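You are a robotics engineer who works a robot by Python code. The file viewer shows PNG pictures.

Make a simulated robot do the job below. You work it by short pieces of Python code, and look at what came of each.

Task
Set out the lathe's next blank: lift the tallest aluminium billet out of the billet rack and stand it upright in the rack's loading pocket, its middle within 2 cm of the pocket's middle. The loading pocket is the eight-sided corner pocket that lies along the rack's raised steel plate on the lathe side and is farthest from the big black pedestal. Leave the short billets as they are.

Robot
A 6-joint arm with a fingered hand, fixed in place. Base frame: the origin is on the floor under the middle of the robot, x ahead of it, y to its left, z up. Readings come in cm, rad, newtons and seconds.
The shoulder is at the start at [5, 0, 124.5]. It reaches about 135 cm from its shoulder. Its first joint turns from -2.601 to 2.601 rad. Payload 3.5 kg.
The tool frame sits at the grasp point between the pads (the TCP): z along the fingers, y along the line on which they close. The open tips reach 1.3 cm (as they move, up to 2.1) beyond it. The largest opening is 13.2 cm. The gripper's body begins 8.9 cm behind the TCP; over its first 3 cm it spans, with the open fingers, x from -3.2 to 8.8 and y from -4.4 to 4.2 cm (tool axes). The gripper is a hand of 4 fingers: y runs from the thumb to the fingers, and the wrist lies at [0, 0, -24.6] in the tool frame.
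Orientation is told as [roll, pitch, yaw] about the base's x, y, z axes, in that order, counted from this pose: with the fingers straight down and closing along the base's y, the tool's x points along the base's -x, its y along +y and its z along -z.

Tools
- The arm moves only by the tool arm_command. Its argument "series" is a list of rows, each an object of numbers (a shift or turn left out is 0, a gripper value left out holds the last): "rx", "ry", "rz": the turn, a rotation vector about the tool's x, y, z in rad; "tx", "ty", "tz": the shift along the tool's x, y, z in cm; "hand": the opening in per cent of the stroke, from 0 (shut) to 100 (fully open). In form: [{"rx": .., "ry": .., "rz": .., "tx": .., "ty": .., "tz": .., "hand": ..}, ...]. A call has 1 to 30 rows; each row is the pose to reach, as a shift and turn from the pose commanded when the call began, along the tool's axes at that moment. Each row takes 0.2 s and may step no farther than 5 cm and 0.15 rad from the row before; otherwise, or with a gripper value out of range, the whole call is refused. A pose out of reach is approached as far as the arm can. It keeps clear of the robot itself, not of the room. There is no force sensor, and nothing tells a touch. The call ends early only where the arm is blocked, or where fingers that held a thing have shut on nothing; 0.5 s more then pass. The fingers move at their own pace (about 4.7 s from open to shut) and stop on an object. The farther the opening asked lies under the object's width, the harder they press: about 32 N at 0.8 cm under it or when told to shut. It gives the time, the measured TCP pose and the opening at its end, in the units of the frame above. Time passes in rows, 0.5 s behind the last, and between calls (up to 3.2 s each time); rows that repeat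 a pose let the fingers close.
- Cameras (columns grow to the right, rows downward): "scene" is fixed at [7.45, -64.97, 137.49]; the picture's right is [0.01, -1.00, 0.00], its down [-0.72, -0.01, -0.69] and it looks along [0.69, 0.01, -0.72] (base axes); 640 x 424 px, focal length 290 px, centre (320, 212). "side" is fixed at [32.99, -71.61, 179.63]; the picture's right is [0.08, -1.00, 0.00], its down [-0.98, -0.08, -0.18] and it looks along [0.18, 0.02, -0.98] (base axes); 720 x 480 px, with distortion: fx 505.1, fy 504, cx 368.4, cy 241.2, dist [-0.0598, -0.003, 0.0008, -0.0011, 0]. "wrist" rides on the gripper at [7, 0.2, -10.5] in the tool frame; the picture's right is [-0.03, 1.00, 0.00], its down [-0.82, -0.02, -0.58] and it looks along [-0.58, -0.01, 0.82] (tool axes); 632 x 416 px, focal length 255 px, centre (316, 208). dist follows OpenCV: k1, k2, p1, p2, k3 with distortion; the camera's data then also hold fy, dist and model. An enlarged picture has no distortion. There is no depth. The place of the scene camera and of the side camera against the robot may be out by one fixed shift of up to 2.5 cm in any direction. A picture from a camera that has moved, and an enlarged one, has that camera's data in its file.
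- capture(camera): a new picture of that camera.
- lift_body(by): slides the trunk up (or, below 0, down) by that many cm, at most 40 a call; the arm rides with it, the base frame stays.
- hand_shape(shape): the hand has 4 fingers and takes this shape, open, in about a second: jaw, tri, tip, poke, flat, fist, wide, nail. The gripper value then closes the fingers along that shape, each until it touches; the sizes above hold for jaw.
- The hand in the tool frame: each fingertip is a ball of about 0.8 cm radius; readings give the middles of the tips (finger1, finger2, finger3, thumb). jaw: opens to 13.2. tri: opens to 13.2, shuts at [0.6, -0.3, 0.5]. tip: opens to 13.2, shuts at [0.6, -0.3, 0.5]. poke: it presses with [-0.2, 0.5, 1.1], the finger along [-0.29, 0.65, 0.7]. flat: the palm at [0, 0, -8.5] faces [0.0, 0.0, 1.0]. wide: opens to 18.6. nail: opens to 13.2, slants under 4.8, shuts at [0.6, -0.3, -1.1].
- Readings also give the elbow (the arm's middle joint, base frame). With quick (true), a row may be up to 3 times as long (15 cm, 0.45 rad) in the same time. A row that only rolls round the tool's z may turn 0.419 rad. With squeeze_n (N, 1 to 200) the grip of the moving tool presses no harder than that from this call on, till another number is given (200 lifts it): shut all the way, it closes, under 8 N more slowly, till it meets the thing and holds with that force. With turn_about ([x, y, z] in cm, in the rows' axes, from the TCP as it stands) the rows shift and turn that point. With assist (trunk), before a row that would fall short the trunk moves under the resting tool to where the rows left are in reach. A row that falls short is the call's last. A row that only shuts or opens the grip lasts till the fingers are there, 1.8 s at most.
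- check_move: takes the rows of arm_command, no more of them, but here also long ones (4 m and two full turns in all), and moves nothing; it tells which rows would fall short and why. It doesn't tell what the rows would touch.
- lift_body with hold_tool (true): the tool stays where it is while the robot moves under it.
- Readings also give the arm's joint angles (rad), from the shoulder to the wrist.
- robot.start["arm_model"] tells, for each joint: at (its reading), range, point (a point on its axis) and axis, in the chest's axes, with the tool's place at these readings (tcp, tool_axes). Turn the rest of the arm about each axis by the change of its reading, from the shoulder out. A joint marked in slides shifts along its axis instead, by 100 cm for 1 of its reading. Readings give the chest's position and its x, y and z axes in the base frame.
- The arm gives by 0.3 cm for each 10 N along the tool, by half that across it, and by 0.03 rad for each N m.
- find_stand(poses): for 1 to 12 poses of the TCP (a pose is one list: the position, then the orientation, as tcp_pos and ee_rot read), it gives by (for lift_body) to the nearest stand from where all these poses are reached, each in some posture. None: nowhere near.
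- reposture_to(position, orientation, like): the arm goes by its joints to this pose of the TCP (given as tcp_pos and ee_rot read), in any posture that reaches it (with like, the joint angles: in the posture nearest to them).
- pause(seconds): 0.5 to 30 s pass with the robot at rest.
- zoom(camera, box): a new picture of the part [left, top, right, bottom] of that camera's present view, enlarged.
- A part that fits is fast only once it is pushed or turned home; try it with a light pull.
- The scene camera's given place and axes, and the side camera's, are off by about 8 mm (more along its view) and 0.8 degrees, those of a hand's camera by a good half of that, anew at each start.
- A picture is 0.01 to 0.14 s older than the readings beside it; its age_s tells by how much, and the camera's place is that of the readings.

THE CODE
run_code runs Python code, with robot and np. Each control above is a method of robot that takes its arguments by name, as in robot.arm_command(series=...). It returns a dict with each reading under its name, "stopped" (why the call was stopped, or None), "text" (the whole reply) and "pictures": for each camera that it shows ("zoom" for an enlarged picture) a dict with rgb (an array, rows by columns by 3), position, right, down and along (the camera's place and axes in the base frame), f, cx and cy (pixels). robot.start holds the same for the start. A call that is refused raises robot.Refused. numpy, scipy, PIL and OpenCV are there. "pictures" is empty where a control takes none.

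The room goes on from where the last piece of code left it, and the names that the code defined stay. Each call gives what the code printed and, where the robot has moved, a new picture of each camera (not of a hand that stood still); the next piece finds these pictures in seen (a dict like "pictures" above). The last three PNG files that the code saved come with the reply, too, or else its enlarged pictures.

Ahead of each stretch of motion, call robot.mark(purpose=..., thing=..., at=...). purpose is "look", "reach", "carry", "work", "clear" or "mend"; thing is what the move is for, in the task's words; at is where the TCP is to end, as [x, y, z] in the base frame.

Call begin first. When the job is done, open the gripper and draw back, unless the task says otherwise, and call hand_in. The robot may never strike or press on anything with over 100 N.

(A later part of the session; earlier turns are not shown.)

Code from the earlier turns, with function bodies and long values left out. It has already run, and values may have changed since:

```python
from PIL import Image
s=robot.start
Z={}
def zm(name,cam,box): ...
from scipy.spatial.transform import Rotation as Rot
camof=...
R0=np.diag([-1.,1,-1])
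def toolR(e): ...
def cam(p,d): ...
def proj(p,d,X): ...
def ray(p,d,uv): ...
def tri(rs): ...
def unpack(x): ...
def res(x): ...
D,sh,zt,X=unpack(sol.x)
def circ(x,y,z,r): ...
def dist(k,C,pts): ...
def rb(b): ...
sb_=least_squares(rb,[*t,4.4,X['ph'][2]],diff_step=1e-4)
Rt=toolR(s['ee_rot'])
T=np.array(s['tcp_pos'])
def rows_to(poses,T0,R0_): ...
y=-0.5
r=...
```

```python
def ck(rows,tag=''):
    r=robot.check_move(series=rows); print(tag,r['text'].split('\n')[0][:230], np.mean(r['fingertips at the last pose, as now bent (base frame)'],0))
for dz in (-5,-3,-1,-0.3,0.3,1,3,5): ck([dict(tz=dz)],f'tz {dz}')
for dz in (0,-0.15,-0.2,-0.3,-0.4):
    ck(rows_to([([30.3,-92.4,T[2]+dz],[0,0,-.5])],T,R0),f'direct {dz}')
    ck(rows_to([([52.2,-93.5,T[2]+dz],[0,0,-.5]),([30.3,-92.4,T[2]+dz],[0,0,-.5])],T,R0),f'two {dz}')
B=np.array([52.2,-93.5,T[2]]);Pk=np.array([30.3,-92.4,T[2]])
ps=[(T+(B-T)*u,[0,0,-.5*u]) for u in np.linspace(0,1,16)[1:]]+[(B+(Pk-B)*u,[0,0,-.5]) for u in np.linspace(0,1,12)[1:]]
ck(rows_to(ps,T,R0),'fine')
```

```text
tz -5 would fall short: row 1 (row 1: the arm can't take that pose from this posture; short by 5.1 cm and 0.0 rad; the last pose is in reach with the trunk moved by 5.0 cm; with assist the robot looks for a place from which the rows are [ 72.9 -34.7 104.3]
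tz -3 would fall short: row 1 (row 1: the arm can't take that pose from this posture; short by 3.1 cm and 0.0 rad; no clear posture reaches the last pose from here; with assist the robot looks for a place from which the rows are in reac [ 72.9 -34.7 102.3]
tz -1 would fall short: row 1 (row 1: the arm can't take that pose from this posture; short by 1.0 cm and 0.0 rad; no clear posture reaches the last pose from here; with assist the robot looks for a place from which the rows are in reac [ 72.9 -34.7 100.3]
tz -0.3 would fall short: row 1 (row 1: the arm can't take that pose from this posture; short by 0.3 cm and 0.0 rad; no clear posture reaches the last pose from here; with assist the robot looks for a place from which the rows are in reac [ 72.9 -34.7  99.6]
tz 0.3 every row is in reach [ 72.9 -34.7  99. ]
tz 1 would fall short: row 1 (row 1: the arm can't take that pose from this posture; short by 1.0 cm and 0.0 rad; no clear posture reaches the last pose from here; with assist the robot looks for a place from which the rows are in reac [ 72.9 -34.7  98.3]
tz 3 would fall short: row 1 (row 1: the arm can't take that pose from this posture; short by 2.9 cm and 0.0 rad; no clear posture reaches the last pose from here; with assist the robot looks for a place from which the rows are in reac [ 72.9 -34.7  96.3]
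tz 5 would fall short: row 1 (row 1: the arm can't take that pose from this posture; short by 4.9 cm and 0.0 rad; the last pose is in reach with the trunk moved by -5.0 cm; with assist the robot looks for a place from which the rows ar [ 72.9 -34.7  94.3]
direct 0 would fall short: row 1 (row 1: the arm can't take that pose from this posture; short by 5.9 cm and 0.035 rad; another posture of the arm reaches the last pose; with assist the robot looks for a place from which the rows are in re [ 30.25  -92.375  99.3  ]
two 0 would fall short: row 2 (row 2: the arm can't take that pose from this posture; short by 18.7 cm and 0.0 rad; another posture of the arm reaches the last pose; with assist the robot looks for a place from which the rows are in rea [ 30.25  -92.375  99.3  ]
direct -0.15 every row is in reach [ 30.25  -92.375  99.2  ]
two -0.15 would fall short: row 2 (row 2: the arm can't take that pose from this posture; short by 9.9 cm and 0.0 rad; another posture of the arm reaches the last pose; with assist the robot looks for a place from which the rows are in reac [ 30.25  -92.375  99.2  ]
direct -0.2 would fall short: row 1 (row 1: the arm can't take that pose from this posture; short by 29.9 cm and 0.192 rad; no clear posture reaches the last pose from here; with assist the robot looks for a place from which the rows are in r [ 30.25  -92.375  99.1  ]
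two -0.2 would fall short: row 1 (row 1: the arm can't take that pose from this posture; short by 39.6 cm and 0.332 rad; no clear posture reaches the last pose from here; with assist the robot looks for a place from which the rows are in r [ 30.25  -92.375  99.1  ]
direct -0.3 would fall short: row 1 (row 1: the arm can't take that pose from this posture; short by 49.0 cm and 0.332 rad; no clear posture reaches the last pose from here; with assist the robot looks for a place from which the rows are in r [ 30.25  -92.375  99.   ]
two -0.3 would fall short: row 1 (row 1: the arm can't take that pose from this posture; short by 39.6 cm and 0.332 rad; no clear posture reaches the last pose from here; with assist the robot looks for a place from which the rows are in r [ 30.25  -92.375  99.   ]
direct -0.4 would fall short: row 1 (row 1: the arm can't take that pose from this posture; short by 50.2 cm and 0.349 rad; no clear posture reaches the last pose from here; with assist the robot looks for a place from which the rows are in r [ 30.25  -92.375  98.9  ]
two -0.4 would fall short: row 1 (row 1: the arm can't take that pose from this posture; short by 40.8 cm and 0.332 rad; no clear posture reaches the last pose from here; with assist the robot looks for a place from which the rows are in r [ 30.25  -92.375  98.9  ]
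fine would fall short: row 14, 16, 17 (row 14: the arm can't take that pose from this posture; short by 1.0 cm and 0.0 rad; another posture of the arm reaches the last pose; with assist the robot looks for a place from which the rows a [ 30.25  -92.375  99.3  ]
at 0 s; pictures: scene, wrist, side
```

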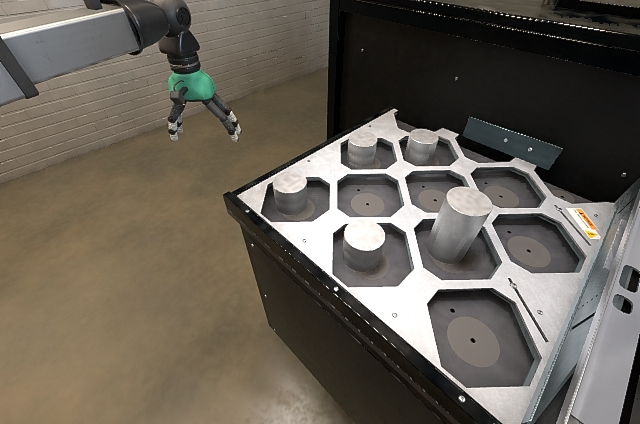

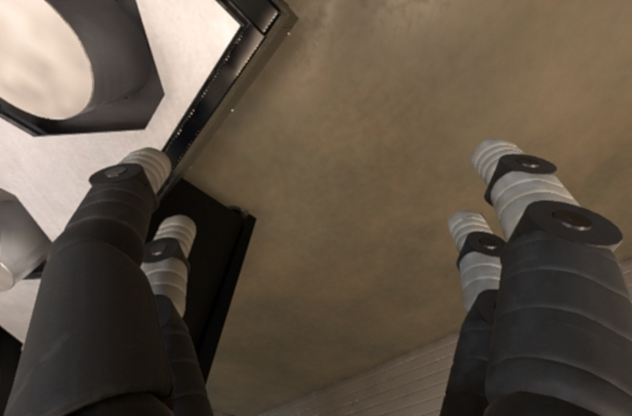

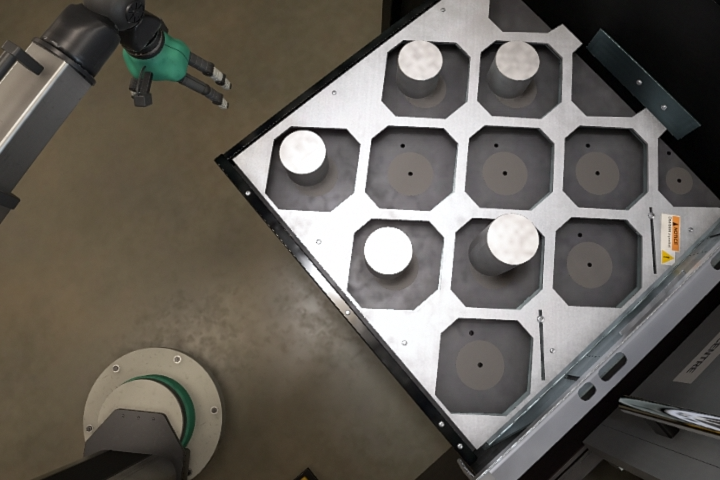

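```python
for dz in (-0.02,-0.04,-0.05,-0.06,-0.08,-0.1,-0.13):
    ps2=[(p+np.array([0,0,dz]),e) for p,e in ps]
    ck(rows_to(ps2,T,R0),f'fine {dz}')
```

```text
fine -0.02 would fall short: row 16 (row 16: the arm can't take that pose from this posture; short by 1.0 cm and 0.0 rad; another posture of the arm reaches the last pose; with assist the robot looks for a place from which the rows are in re [ 30.25  -92.375  99.3  ]
fine -0.04 would fall short: row 16 (row 16: the arm can't take that pose from this posture; short by 1.0 cm and 0.0 rad; another posture of the arm reaches the last pose; with assist the robot looks for a place from which the rows are in re [ 30.25  -92.375  99.3  ]
fine -0.05 would fall short: row 16 (row 16: the arm can't take that pose from this posture; short by 1.0 cm and 0.0 rad; another posture of the arm reaches the last pose; with assist the robot looks for a place from which the rows are in re [ 30.25  -92.375  99.3  ]
fine -0.06 every row is in reach [ 30.25  -92.375  99.3  ]
fine -0.08 every row is in reach [ 30.25  -92.375  99.3  ]
fine -0.1 would fall short: row 5, 6 (row 5: the arm can't take that pose from this posture; short by 1.1 cm and 0.0 rad; another posture of the arm reaches the last pose; with assist the robot looks for a place from which the rows are in r [ 30.25  -92.375  99.2  ]
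fine -0.13 would fall short: row 5, 6, 7 (row 5: the arm can't take that pose from this posture; short by 1.1 cm and 0.0 rad; another posture of the arm reaches the last pose; with assist the robot looks for a place from which the rows are i [ 30.25  -92.375  99.2  ]
at 0 s; pictures: scene, wrist, side
```

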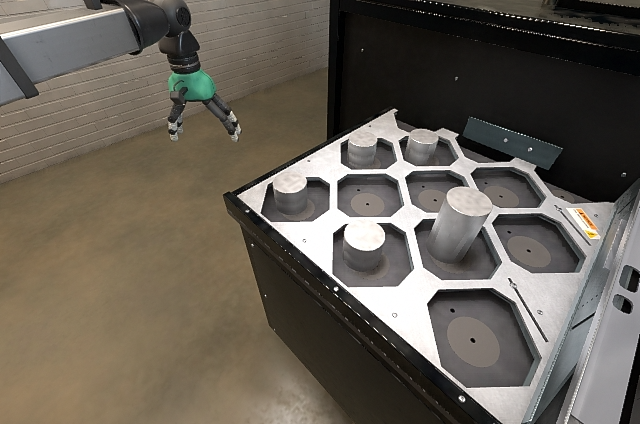

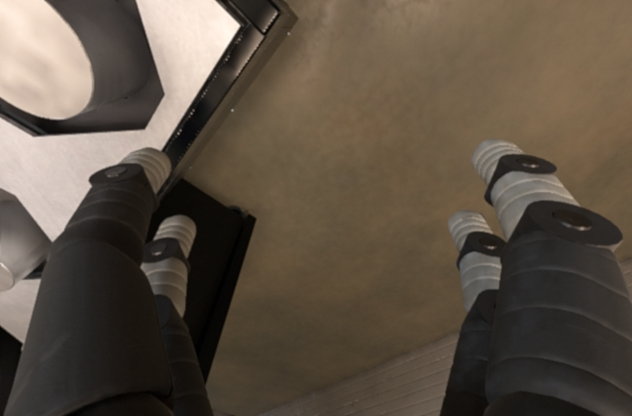

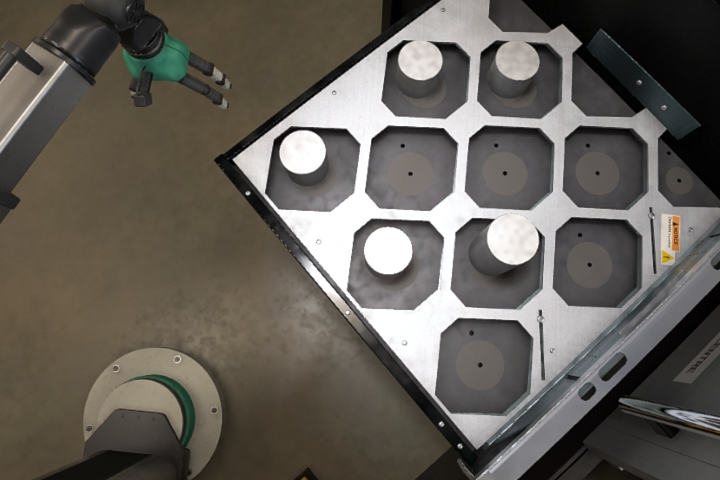

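```python
def onz(k,uv,z):
    c,v=ray(Z[k],D[camof[k]],uv); return c+v*(z-c[2])/v[2]
e1,e2=onz('sl',(120,481),100.3),onz('sl',(630,0),100.3); d=(e2-e1)[:2]; d/=np.linalg.norm(d)
print('plate edge',e1,e2,d,'dist',np.array([-d[1],d[0]])@(np.array([30.3,-92.4])-e1[:2]))
def prof(n,ramp):
    v=np.array([min(1,(i+.5)/ramp,(n-i-.5)/ramp) for i in range(n)]); return np.cumsum(v)/v.sum()
def level_rows(T0,yaw0,xy,yaw1,n,ramp,hand=None):
    for dz in (-0.06,-0.04,-0.08,-0.02,0,-0.1,0.02,0.04,-0.12,0.06,0.08,0.1,-0.15,0.15):
        g=np.array([xy[0],xy[1],T0[2]])
        ps=[(T0+(g-T0)*u+np.array([0,0,dz]),[0,0,yaw0+(yaw1-yaw0)*u],None if hand is None else hand[0]+(hand[1]-hand[0])*u) for u in prof(n,ramp)]
        rows=rows_to(ps,T0,toolR([0,0,yaw0]))
        t=robot.check_move(series=rows)['text']
        if t.startswith('every row'): print('dz',dz); return rows
        print(dz,t[:150])
    return None
YAW=-2.36
BIL=np.array([52.16,-93.5])
pre=level_rows(T,0,BIL,YAW,22,5,(100,90))
if pre:
    robot.mark(purpose='reach',thing='tallest aluminium billet',at=[52.16,-93.5,94.3])
    r=robot.lift_body(by=2.5); print(r['text'])
    rows=level_rows(np.array([72.94,-34.7,r['tcp_pos'][2]]),0,BIL,YAW,22,5,(100,90))
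    if rows:
        r=robot.arm_command(series=rows); print(r['text'])
```

```text
plate edge [ 17.39  -91.414 100.3  ] [  49.131 -122.89   100.3  ] [ 0.71  -0.704] dist 8.390323364041096
dz -0.06
time: 0.8
tcp_pos: [72.91, -34.62, 102.35]
ee_rot: [-0.001, 0.0, 0.0]
gripper_width: 13.19
shape: jaw
fingertips: [[1.83, 7.42, 0.53], [-1.74, 7.35, 0.47], [-1.82, -7.44, 0.48], [1.81, -7.38, 0.45]]
joint angles: [0.473, 0.0, 0.129, 0.154, 0.0, -1.571, -2.044]
elbow: [64.02, -30.3, 126.67]
trunk travel left (down, up): [-93.5, 3.5]
chest position: [0.1, 0.01, 127.05]
chest axes: [[1.0, 0.0, 0.0001], [0.0, 1.0, 0.0], [-0.0001, 0.0, 1.0]]
dz -0.06
time: 2.2
tcp_pos: [70.47, -41.38, 102.39]
ee_rot: [0.003, 0.0, -0.262]
gripper_width: 13.0
shape: jaw
fingertips: [[1.87, 7.27, 0.44], [-1.76, 7.27, 0.48], [-1.77, -7.27, 0.52], [1.76, -7.24, 0.42]]
joint angles: [0.564, 0.0, 0.136, 0.159, 0.003, -1.571, -1.873]
elbow: [61.94, -35.91, 126.99]
out of reach, approached as far as the arm can: row 5 (row 5: the arm can't take that pose from this posture; short by 2.3 cm and 0.087 rad)
joints allow a turn about the tool's z of: [4.887, -1.047]
trunk travel left (down, up): [-93.5, 3.5]
chest position: [0.11, -0.0, 127.03]
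chest axes: [[1.0, 0.0, 0.0], [0.0, 1.0, 0.0001], [0.0, -0.0001, 1.0]]
at 2 s; pictures: scene, wrist, side
```

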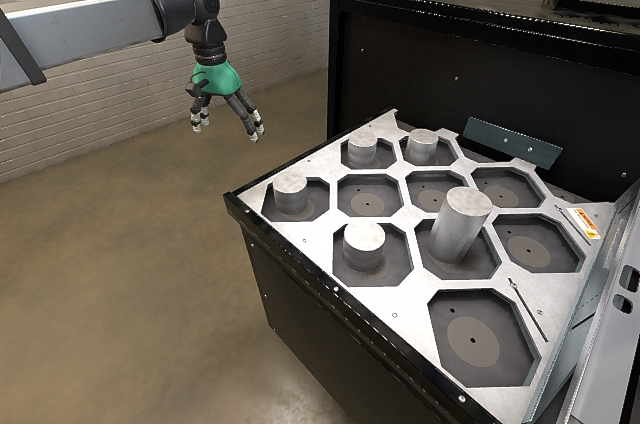

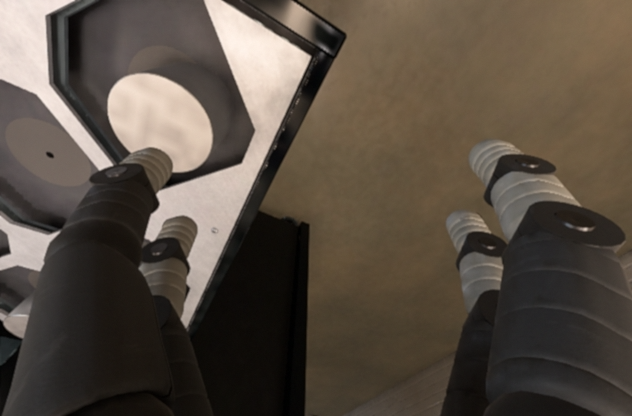

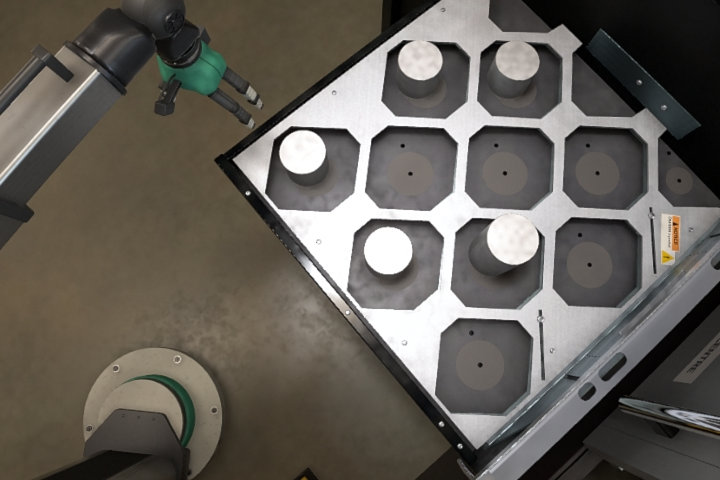

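```python
W1=seen['wrist']
def like(x,y,yaw):
    j1=np.arctan2(-y,x-5); ext=(np.hypot(x-5,y)-48.0)/100
    return [float(v) for v in (j1,0,ext/2-0.005,ext/2+0.005,0,-1.5708,-1.5708-j1-yaw)]
def go(x,y,z,yaw):
    for dz in (0,-0.05,0.05,-0.1,0.1,-0.15,0.15):
        try:
            r=robot.reposture_to(position=[float(x),float(y),float(z+dz)],orientation=[0,0,float(yaw)],like=like(x,y,yaw)); print(dz,r['text']); return r
        except robot.Refused as e: print(dz,'refused',e)
robot.mark(purpose='reach',thing='tallest aluminium billet',at=[52.16,-93.5,102.3])
r=go(52.16,-93.5,102.3,YAW)
```

```text
0 time: 5.3
tcp_pos: [52.39, -93.48, 102.36]
ee_rot: [-0.004, -0.003, -2.363]
gripper_width: 13.0
shape: jaw
fingertips: [[1.87, 7.27, 0.44], [-1.76, 7.27, 0.48], [-1.77, -7.27, 0.52], [1.76, -7.24, 0.42]]
joint angles: [1.103, 0.0, 0.274, 0.293, -0.002, -1.574, -0.311]
elbow: [47.77, -84.74, 127.05]
trunk travel left (down, up): [-93.5, 3.5]
chest position: [0.12, 0.01, 127.03]
chest axes: [[1.0, 0.0, -0.0001], [0.0, 1.0, 0.0], [0.0001, 0.0, 1.0]]
at 5 s; pictures: scene, wrist, side
```

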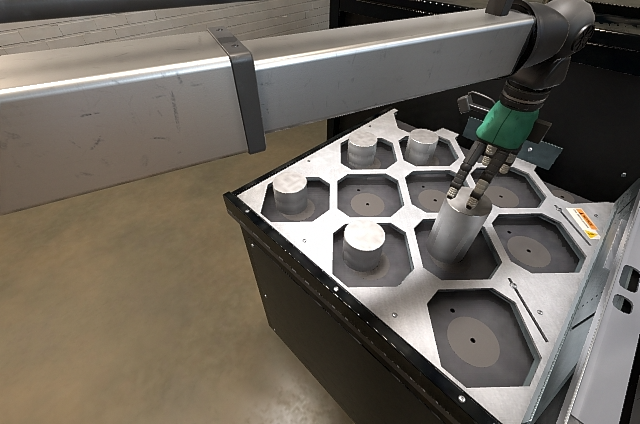

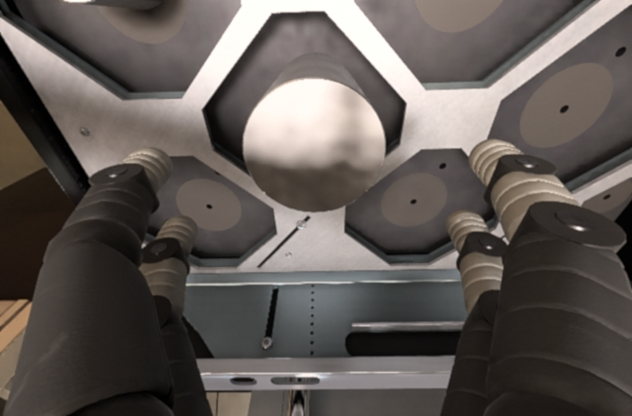

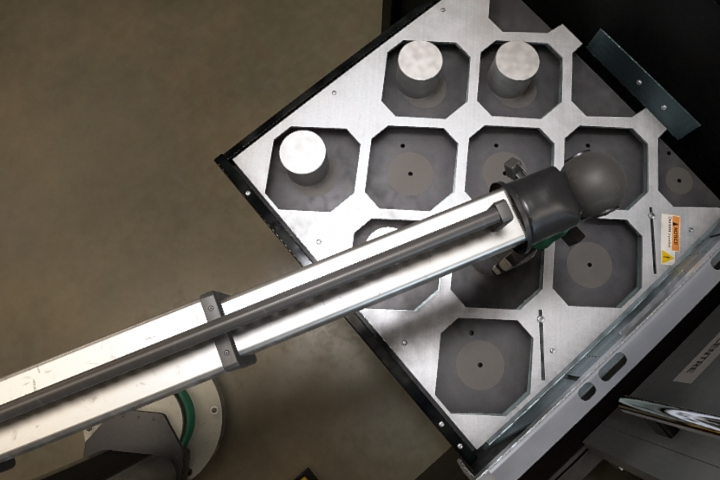

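```python
import cv2
r_above=r
zm('wa','wrist',[158,0,474,280]); camof['wa']='wrist'
zm('ca','scene',[410,130,570,270]); camof['ca']='scene'
b=sb_.x
def overlay(k,circles=(),pts=()):
    im=Z[k]['rgb'].copy()
    for C in circles:
        P=proj(Z[k],D[camof[k]],C); cv2.polylines(im,[np.round(P*16).astype(np.int32)],True,(255,0,0),1,cv2.LINE_AA,4)
    for p in pts:
        P=proj(Z[k],D[camof[k]],p)
        if np.abs(P).max()<3000: cv2.circle(im,tuple(int(round(v)) for v in P),2,(0,255,0),-1)
    Image.fromarray(im).save(k+'.png')
def tipsof(r): return np.array(r['tcp_pos'])+np.array(r['fingertips'])@toolR(r['ee_rot']).T
for k in('wa','ca'): overlay(k,[circ(b[0],b[1],b[2],b[3]),circ(b[0],b[1],b[4],b[3])],list(X.values())+list(tipsof(r)))
```

```text
wa {'f': 379.3, 'cx': 316.0, 'cy': 309.0} (416, 632, 3)
ca {'f': 877.2, 'cx': -194.9, 'cy': 248.3} (424, 640, 3)
at 5 s; pictures: wa.png, ca.png
```

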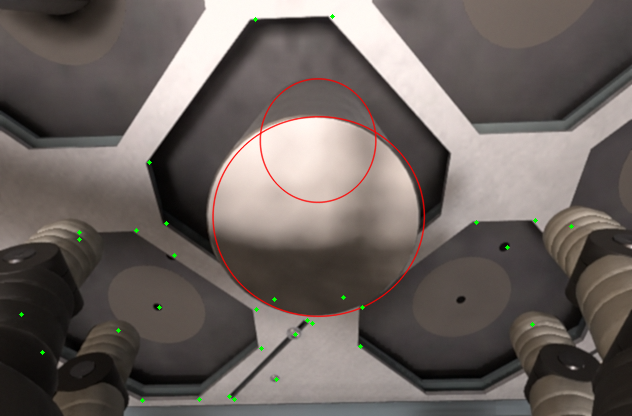

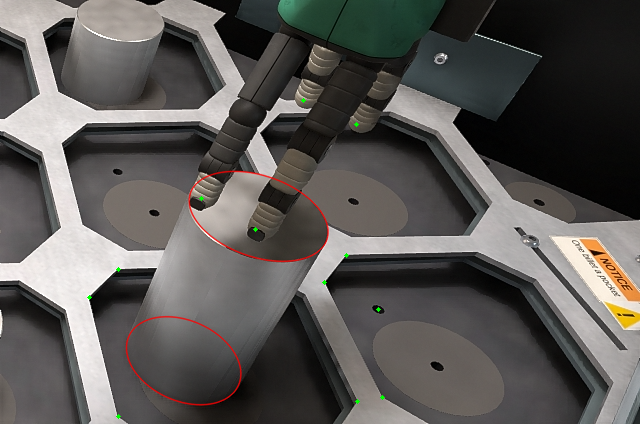

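```python
robot.mark(purpose='reach',thing='tallest aluminium billet',at=[52.2,-93.5,94.3])
r=robot.lift_body(by=-8.1); print(r['text']); r_low=r
zm('wb','wrist',[0,0,632,416]); camof['wb']='wrist'
zm('cb2','scene',[410,130,570,270]); camof['cb2']='scene'
for k in('wb','cb2'): overlay(k,[circ(b[0],b[1],b[2],b[3]),circ(b[0],b[1],b[4],b[3])],list(X.values())+list(tipsof(r)))
print((np.array([b[0],b[1],r['tcp_pos'][2]])-r['tcp_pos'])@toolR(r['ee_rot']))
```

```text
time: 6.8
tcp_pos: [52.28, -93.41, 94.16]
ee_rot: [-0.004, -0.003, -2.363]
gripper_width: 13.0
shape: jaw
fingertips: [[1.87, 7.27, 0.44], [-1.76, 7.27, 0.48], [-1.77, -7.27, 0.52], [1.76, -7.24, 0.42]]
joint angles: [1.103, 0.0, 0.274, 0.293, -0.002, -1.574, -0.311]
elbow: [47.74, -84.61, 119.24]
trunk travel left (down, up): [-85.4, 11.6]
chest position: [-0.1, -0.08, 118.87]
chest axes: [[1.0, 0.0, 0.0], [0.0, 1.0, -0.0001], [0.0, 0.0001, 1.0]]
wb {'f': 255.3, 'cx': 316.0, 'cy': 208.0} (416, 632, 3)
cb2 {'f': 877.2, 'cx': -194.9, 'cy': 248.3} (424, 640, 3)
[-0.151 -0.022  0.001]
at 7 s; pictures: scene, wrist, side, wb.png, cb2.png
```

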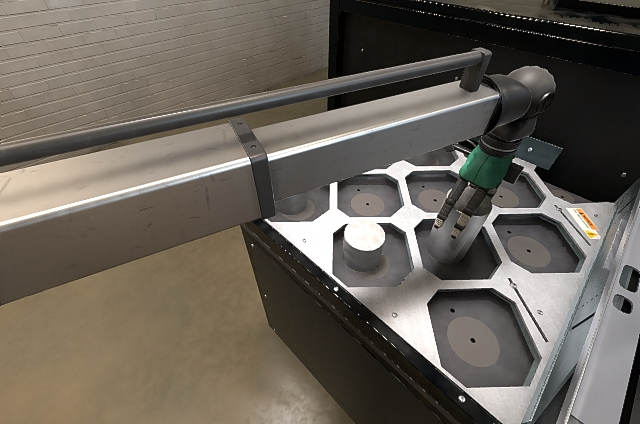

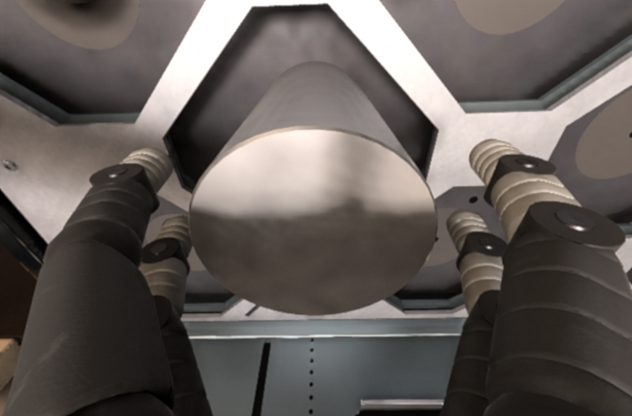

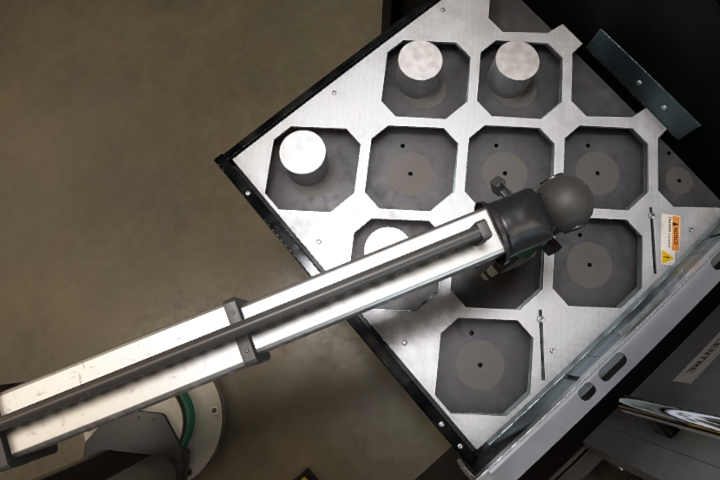

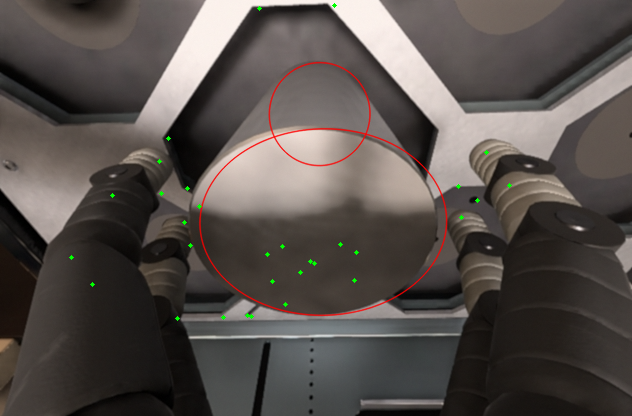

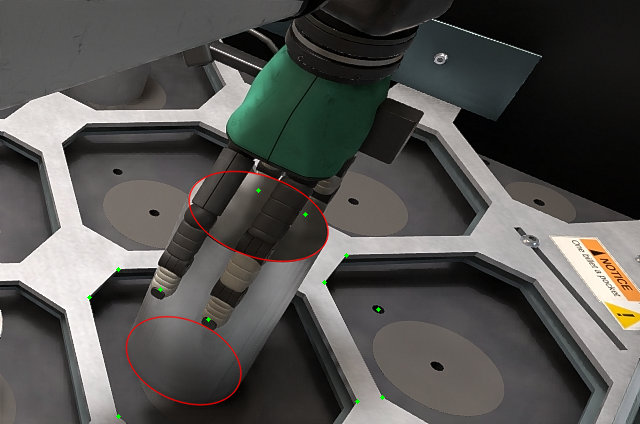

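```python
robot.mark(purpose='reach',thing='tallest aluminium billet',at=[52.2,-93.5,94.2])
r=robot.arm_command(series=[dict(hand=0),dict(hand=0)]); print(r['text']); r_grip=r
zm('cg','scene',[410,130,570,270]); camof['cg']='scene'
overlay('cg',[circ(b[0],b[1],b[2],b[3]),circ(b[0],b[1],b[4],b[3])],list(tipsof(r)))
```

```text
time: 10.2
tcp_pos: [52.26, -93.41, 94.11]
ee_rot: [-0.002, -0.004, -2.362]
gripper_width: 7.4
shape: jaw
fingertips: [[1.8, 4.27, 0.49], [-1.83, 4.15, 0.49], [-1.88, -4.79, 0.56], [1.88, -4.85, 0.44]]
joint angles: [1.103, 0.0, 0.274, 0.293, -0.003, -1.573, -0.312]
elbow: [48.06, -84.47, 118.82]
joints allow a turn about the tool's z of: [3.316, -2.618]
trunk travel left (down, up): [-85.4, 11.6]
chest position: [-0.07, -0.13, 118.87]
chest axes: [[1.0, 0.0, -0.0002], [0.0, 1.0, 0.0003], [0.0002, -0.0003, 1.0]]
cg {'f': 877.2, 'cx': -194.9, 'cy': 248.3} (424, 640, 3)
at 10 s; pictures: scene, wrist, side, cg.png
```

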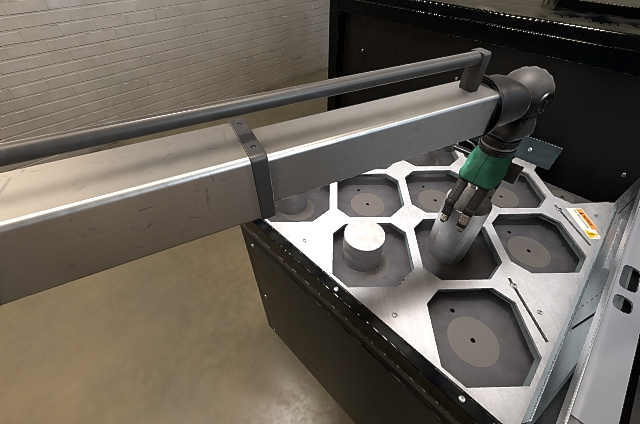

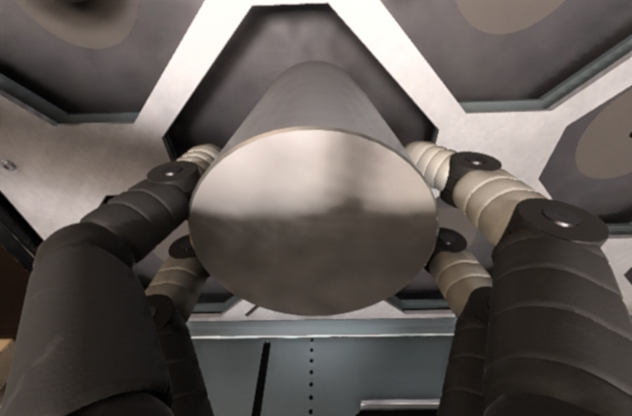

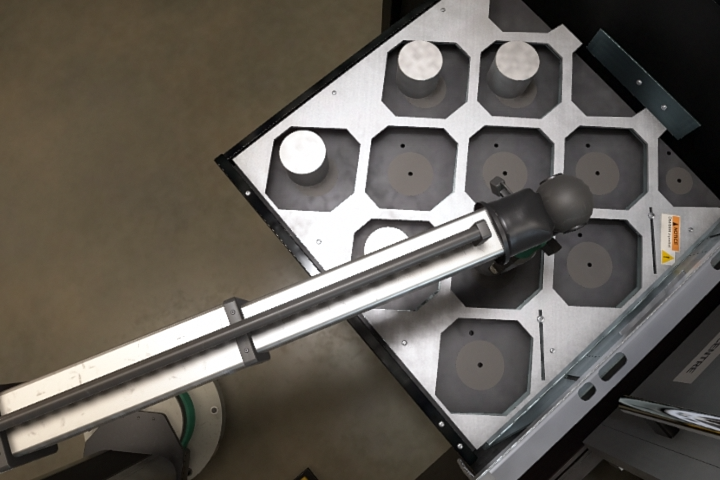

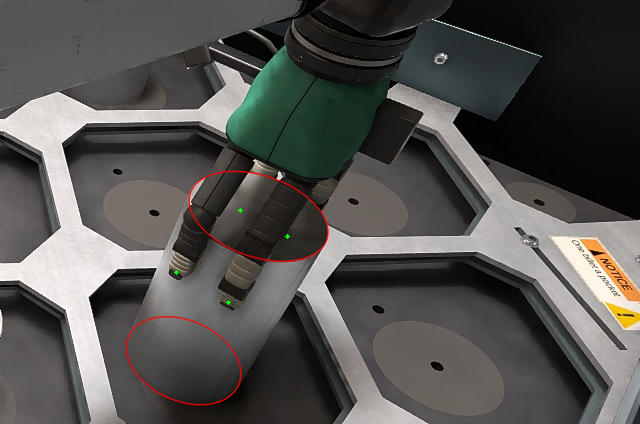

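```python
robot.mark(purpose='carry',thing='tallest aluminium billet',at=[52.2,-93.5,102.1])
r=robot.lift_body(by=8.0); print(r['text']); r_up=r
zm('cu','scene',[400,130,570,290]); camof['cu']='scene'
dz=r['tcp_pos'][2]-r_grip['tcp_pos'][2]
overlay('cu',[circ(b[0],b[1],b[2]+dz,b[3]),circ(b[0],b[1],b[4]+dz,b[3])],list(tipsof(r)))
```

```text
time: 11.9
tcp_pos: [52.34, -93.7, 102.88]
ee_rot: [-0.004, -0.001, -2.363]
gripper_width: 7.43
shape: jaw
fingertips: [[1.8, 4.27, 0.49], [-1.83, 4.15, 0.49], [-1.72, -4.83, 0.58], [1.88, -4.85, 0.44]]
joint angles: [1.103, 0.0, 0.274, 0.293, -0.002, -1.573, -0.311]
elbow: [47.96, -84.47, 127.61]
trunk travel left (down, up): [-93.4, 3.6]
chest position: [0.07, -0.11, 127.55]
chest axes: [[1.0, 0.0, -0.0011], [0.0, 1.0, 0.002], [0.0011, -0.002, 1.0]]
cu {'f': 767.5, 'cx': -117.2, 'cy': 217.3} (424, 640, 3)
at 12 s; pictures: scene, wrist, side, cu.png
```

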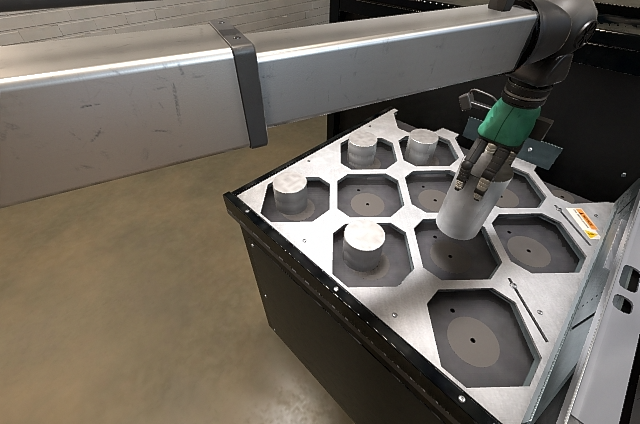

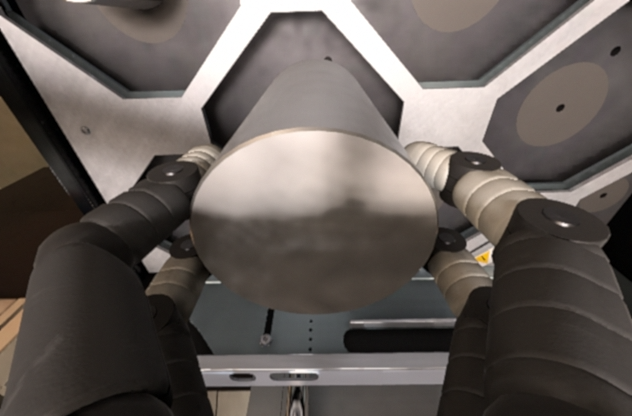

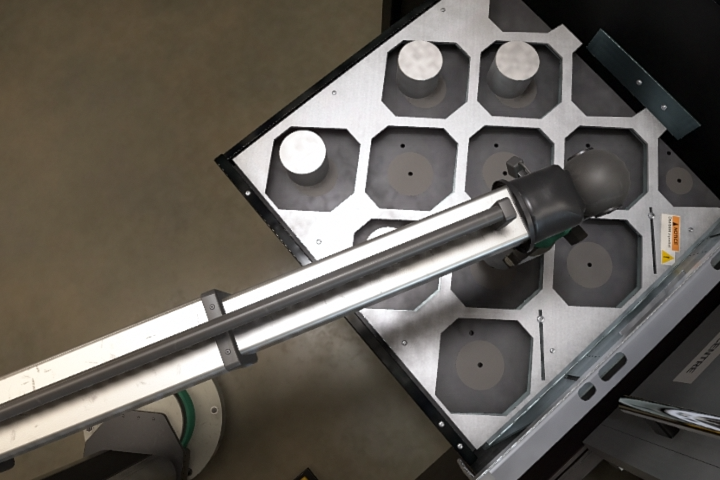

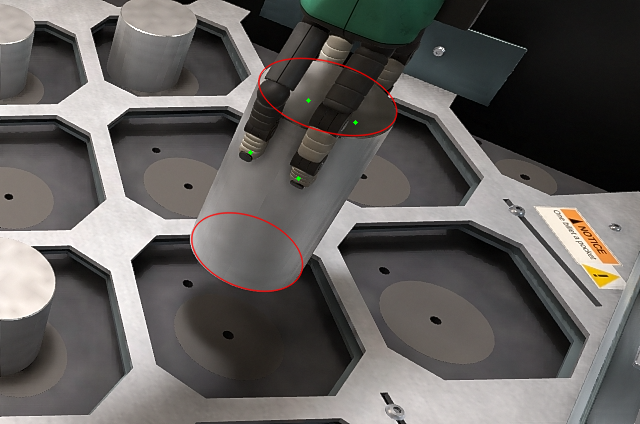

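```python
robot.mark(purpose='carry',thing='tallest aluminium billet',at=[30.3,-92.4,102.2])
r=go(30.3,-92.4,102.2,YAW)
if r is None: r=go(30.3,-92.4,102.85,YAW)
r_over=r
zm('co','scene',[410,190,640,400]); camof['co']='scene'
d3=np.array(r['tcp_pos'])-r_grip['tcp_pos']
overlay('co',[circ(b[0],b[1],b[2],b[3])+d3,circ(b[0],b[1],b[4],b[3])+d3,circ(b[0]+d3[0],b[1]+d3[1],b[4],b[3])],list(tipsof(r)))
```

```text
0 time: 13.7
tcp_pos: [30.55, -92.62, 102.7]
ee_rot: [-0.004, -0.001, -2.362]
gripper_width: 7.43
shape: jaw
fingertips: [[1.8, 4.27, 0.49], [-1.83, 4.15, 0.49], [-1.72, -4.83, 0.58], [1.91, -4.73, 0.5]]
joint angles: [1.302, 0.0, 0.23, 0.248, -0.002, -1.571, -0.511]
elbow: [28.01, -82.91, 127.33]
trunk travel left (down, up): [-93.4, 3.6]
chest position: [0.03, -0.14, 127.55]
chest axes: [[1.0, 0.0, -0.0008], [0.0, 1.0, 0.0023], [0.0008, -0.0023, 1.0]]
co {'f': 584.8, 'cx': -6.1, 'cy': 44.4} (424, 640, 3)
at 14 s; pictures: scene, wrist, side, co.png
```

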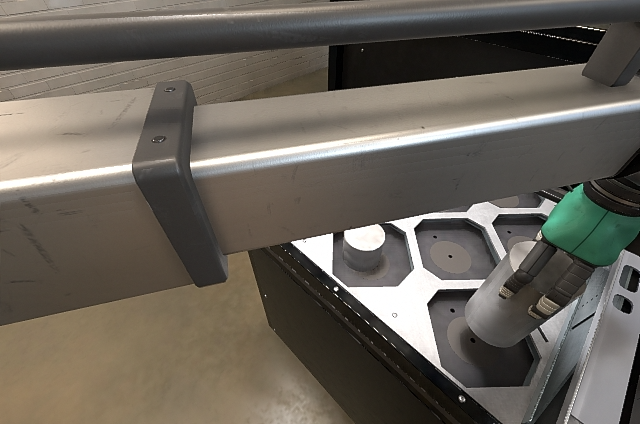

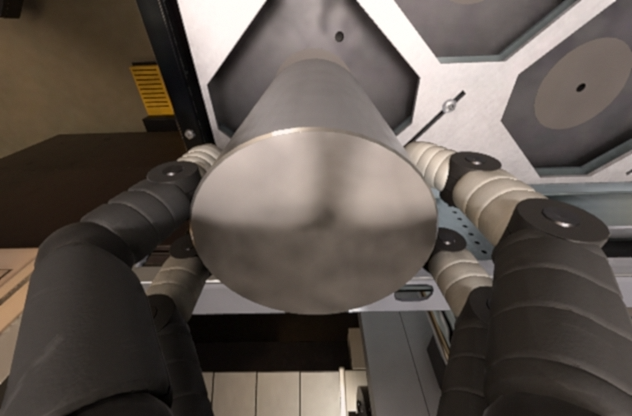

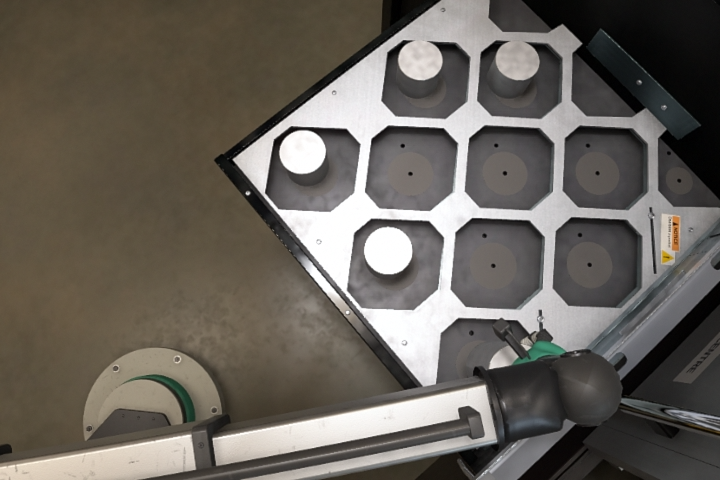

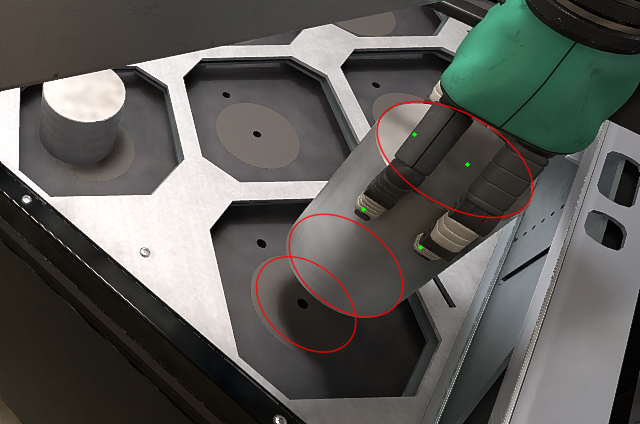

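```python
robot.mark(purpose='carry',thing='tallest aluminium billet',at=[30.4,-92.5,94.1])
r=robot.lift_body(by=-8.6); print(r['text']); r_set=r
zm('cd','scene',[410,230,640,400]); camof['cd']='scene'
d3=np.array(r['tcp_pos'])-r_grip['tcp_pos']; print(d3)
overlay('cd',[circ(b[0],b[1],b[2],b[3])+d3,circ(b[0]+d3[0],b[1]+d3[1],b[4],b[3])],list(tipsof(r)))
```

```text
time: 15.7
tcp_pos: [30.53, -92.36, 94.19]
ee_rot: [-0.002, -0.004, -2.362]
gripper_width: 7.43
shape: jaw
fingertips: [[1.8, 4.27, 0.49], [-1.83, 4.15, 0.49], [-1.72, -4.83, 0.58], [1.91, -4.73, 0.5]]
joint angles: [1.302, 0.0, 0.229, 0.248, -0.003, -1.569, -0.51]
elbow: [27.87, -82.74, 119.13]
trunk travel left (down, up): [-84.8, 12.2]
chest position: [0.07, -0.01, 119.05]
chest axes: [[1.0, 0.0, -0.0006], [0.0, 1.0, 0.0013], [0.0006, -0.0013, 1.0]]
cd {'f': 722.4, 'cx': -158.1, 'cy': -44.9} (424, 640, 3)
[-21.73   1.05   0.08]
at 16 s; pictures: scene, wrist, side, cd.png
```

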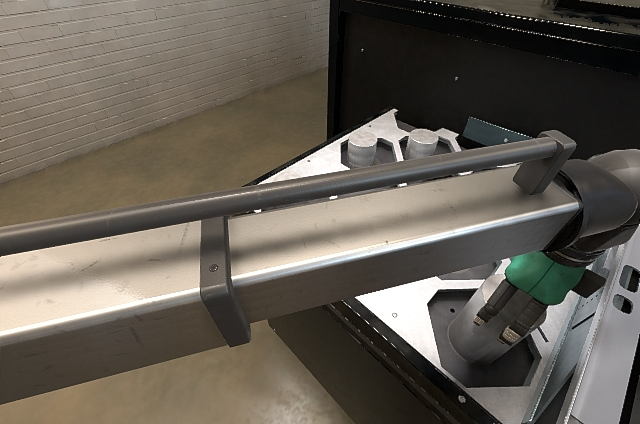

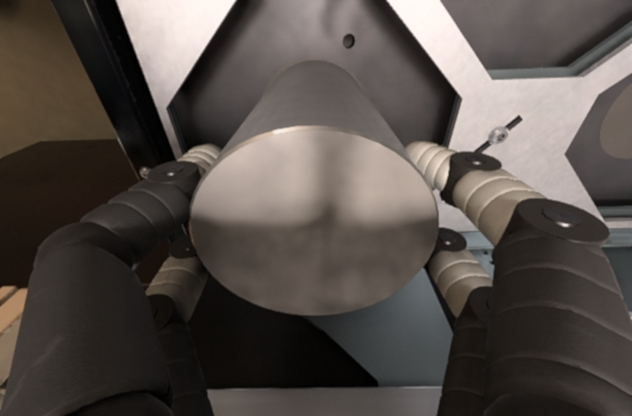

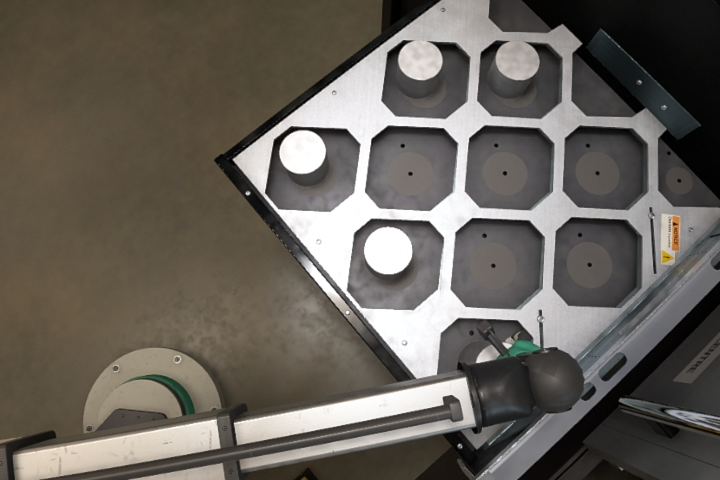

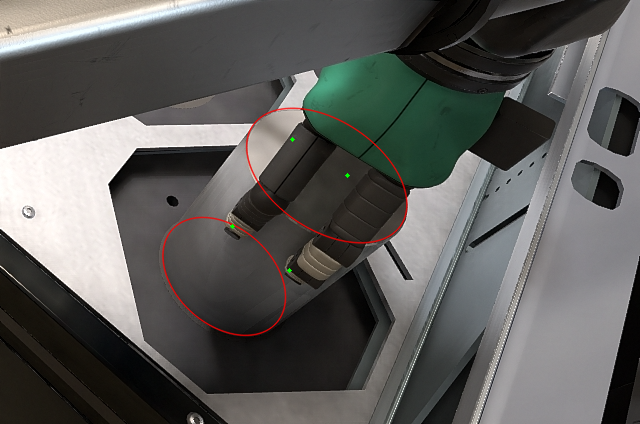

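```python
robot.mark(purpose='clear',thing='tallest aluminium billet',at=[30.4,-92.4,105.2])
r=robot.arm_command(series=[dict(hand=100)]); print(r['text'])
if r['gripper_width']>10.5 and not r['stopped']:
    r=robot.lift_body(by=11.6); print(r['text'])
zm('ce','scene',[410,230,640,400]); camof['ce']='scene'
zm('we','wrist',[158,0,474,280]); camof['we']='wrist'
Pm=np.mean([X['P%d'%i] for i in range(1,9)],0)
for k in('ce','we'): overlay(k,[circ(Pm[0],Pm[1],b[2],b[3]),circ(Pm[0],Pm[1],b[4],b[3])],[X['P%d'%i] for i in range(1,9)])
```

```text
time: 18.0
tcp_pos: [30.3, -92.43, 93.63]
ee_rot: [-0.004, -0.001, -2.363]
gripper_width: 13.21
shape: jaw
fingertips: [[1.74, 7.38, 0.62], [-1.81, 7.4, 0.54], [-1.81, -7.42, 0.46], [1.91, -7.5, 0.61]]
joint angles: [1.302, 0.0, 0.23, 0.248, -0.002, -1.574, -0.511]
elbow: [27.87, -83.05, 118.14]
joints allow a turn about the tool's z of: [3.491, -2.443]
trunk travel left (down, up): [-84.8, 12.2]
chest position: [0.0, -0.03, 118.14]
chest axes: [[1.0, 0.0, 0.0001], [0.0, 1.0, 0.0], [-0.0001, 0.0, 1.0]]
time: 19.7
tcp_pos: [30.19, -92.29, 105.34]
ee_rot: [-0.004, -0.001, -2.363]
gripper_width: 13.21
shape: jaw
fingertips: [[1.74, 7.38, 0.62], [-1.81, 7.4, 0.54], [-1.81, -7.42, 0.46], [1.91, -7.5, 0.61]]
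joint angles: [1.304, 0.0, 0.23, 0.248, -0.002, -1.574, -0.511]
elbow: [27.68, -82.82, 129.88]
trunk travel left (down, up): [-96.4, 0.6]
chest position: [-0.07, 0.09, 130.01]
chest axes: [[1.0, 0.0, 0.0001], [0.0, 1.0, -0.0002], [-0.0001, 0.0002, 1.0]]
ce {'f': 722.4, 'cx': -158.1, 'cy': -44.9} (424, 640, 3)
we {'f': 379.3, 'cx': 316.0, 'cy': 309.0} (416, 632, 3)
at 20 s; pictures: scene, wrist, side, ce.png, we.png
```

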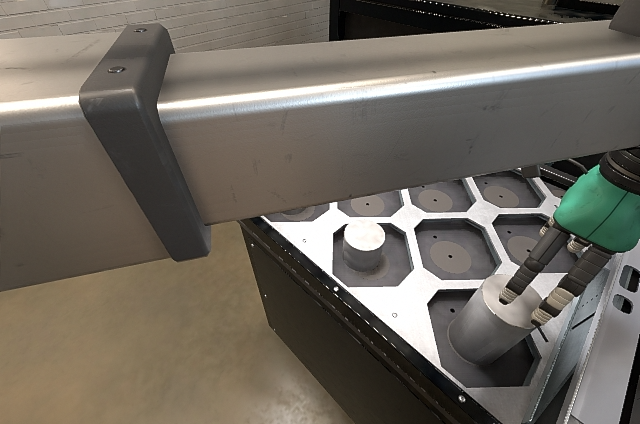

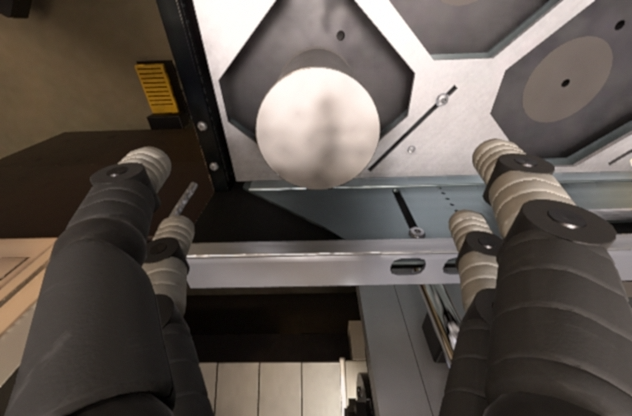

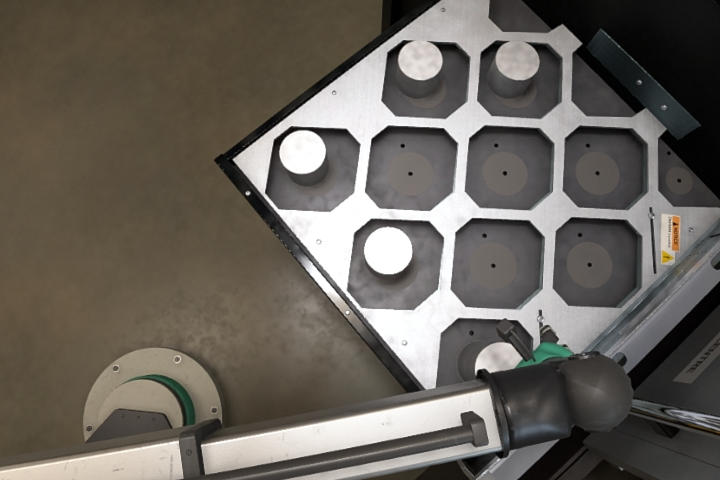

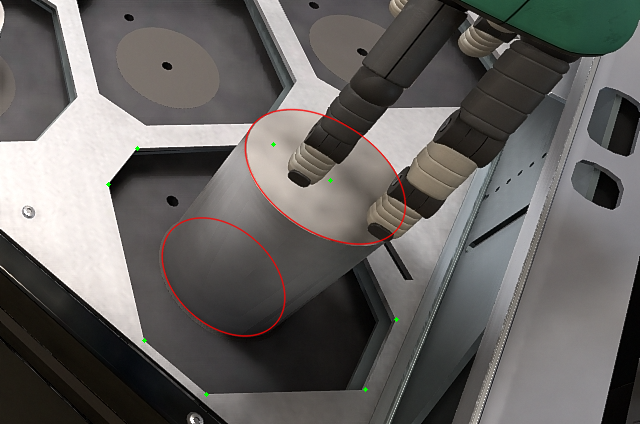

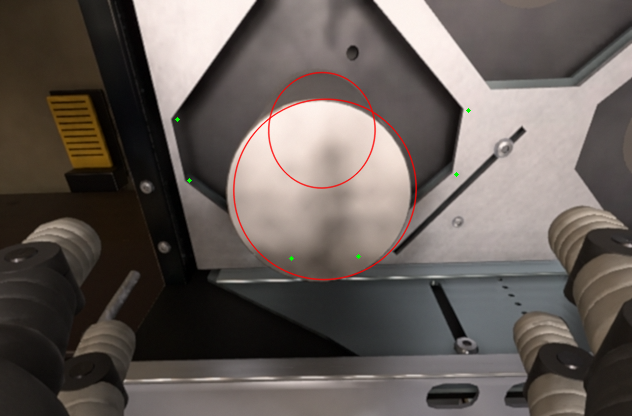

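Request:
hand_in()

```text
Handed in.
```

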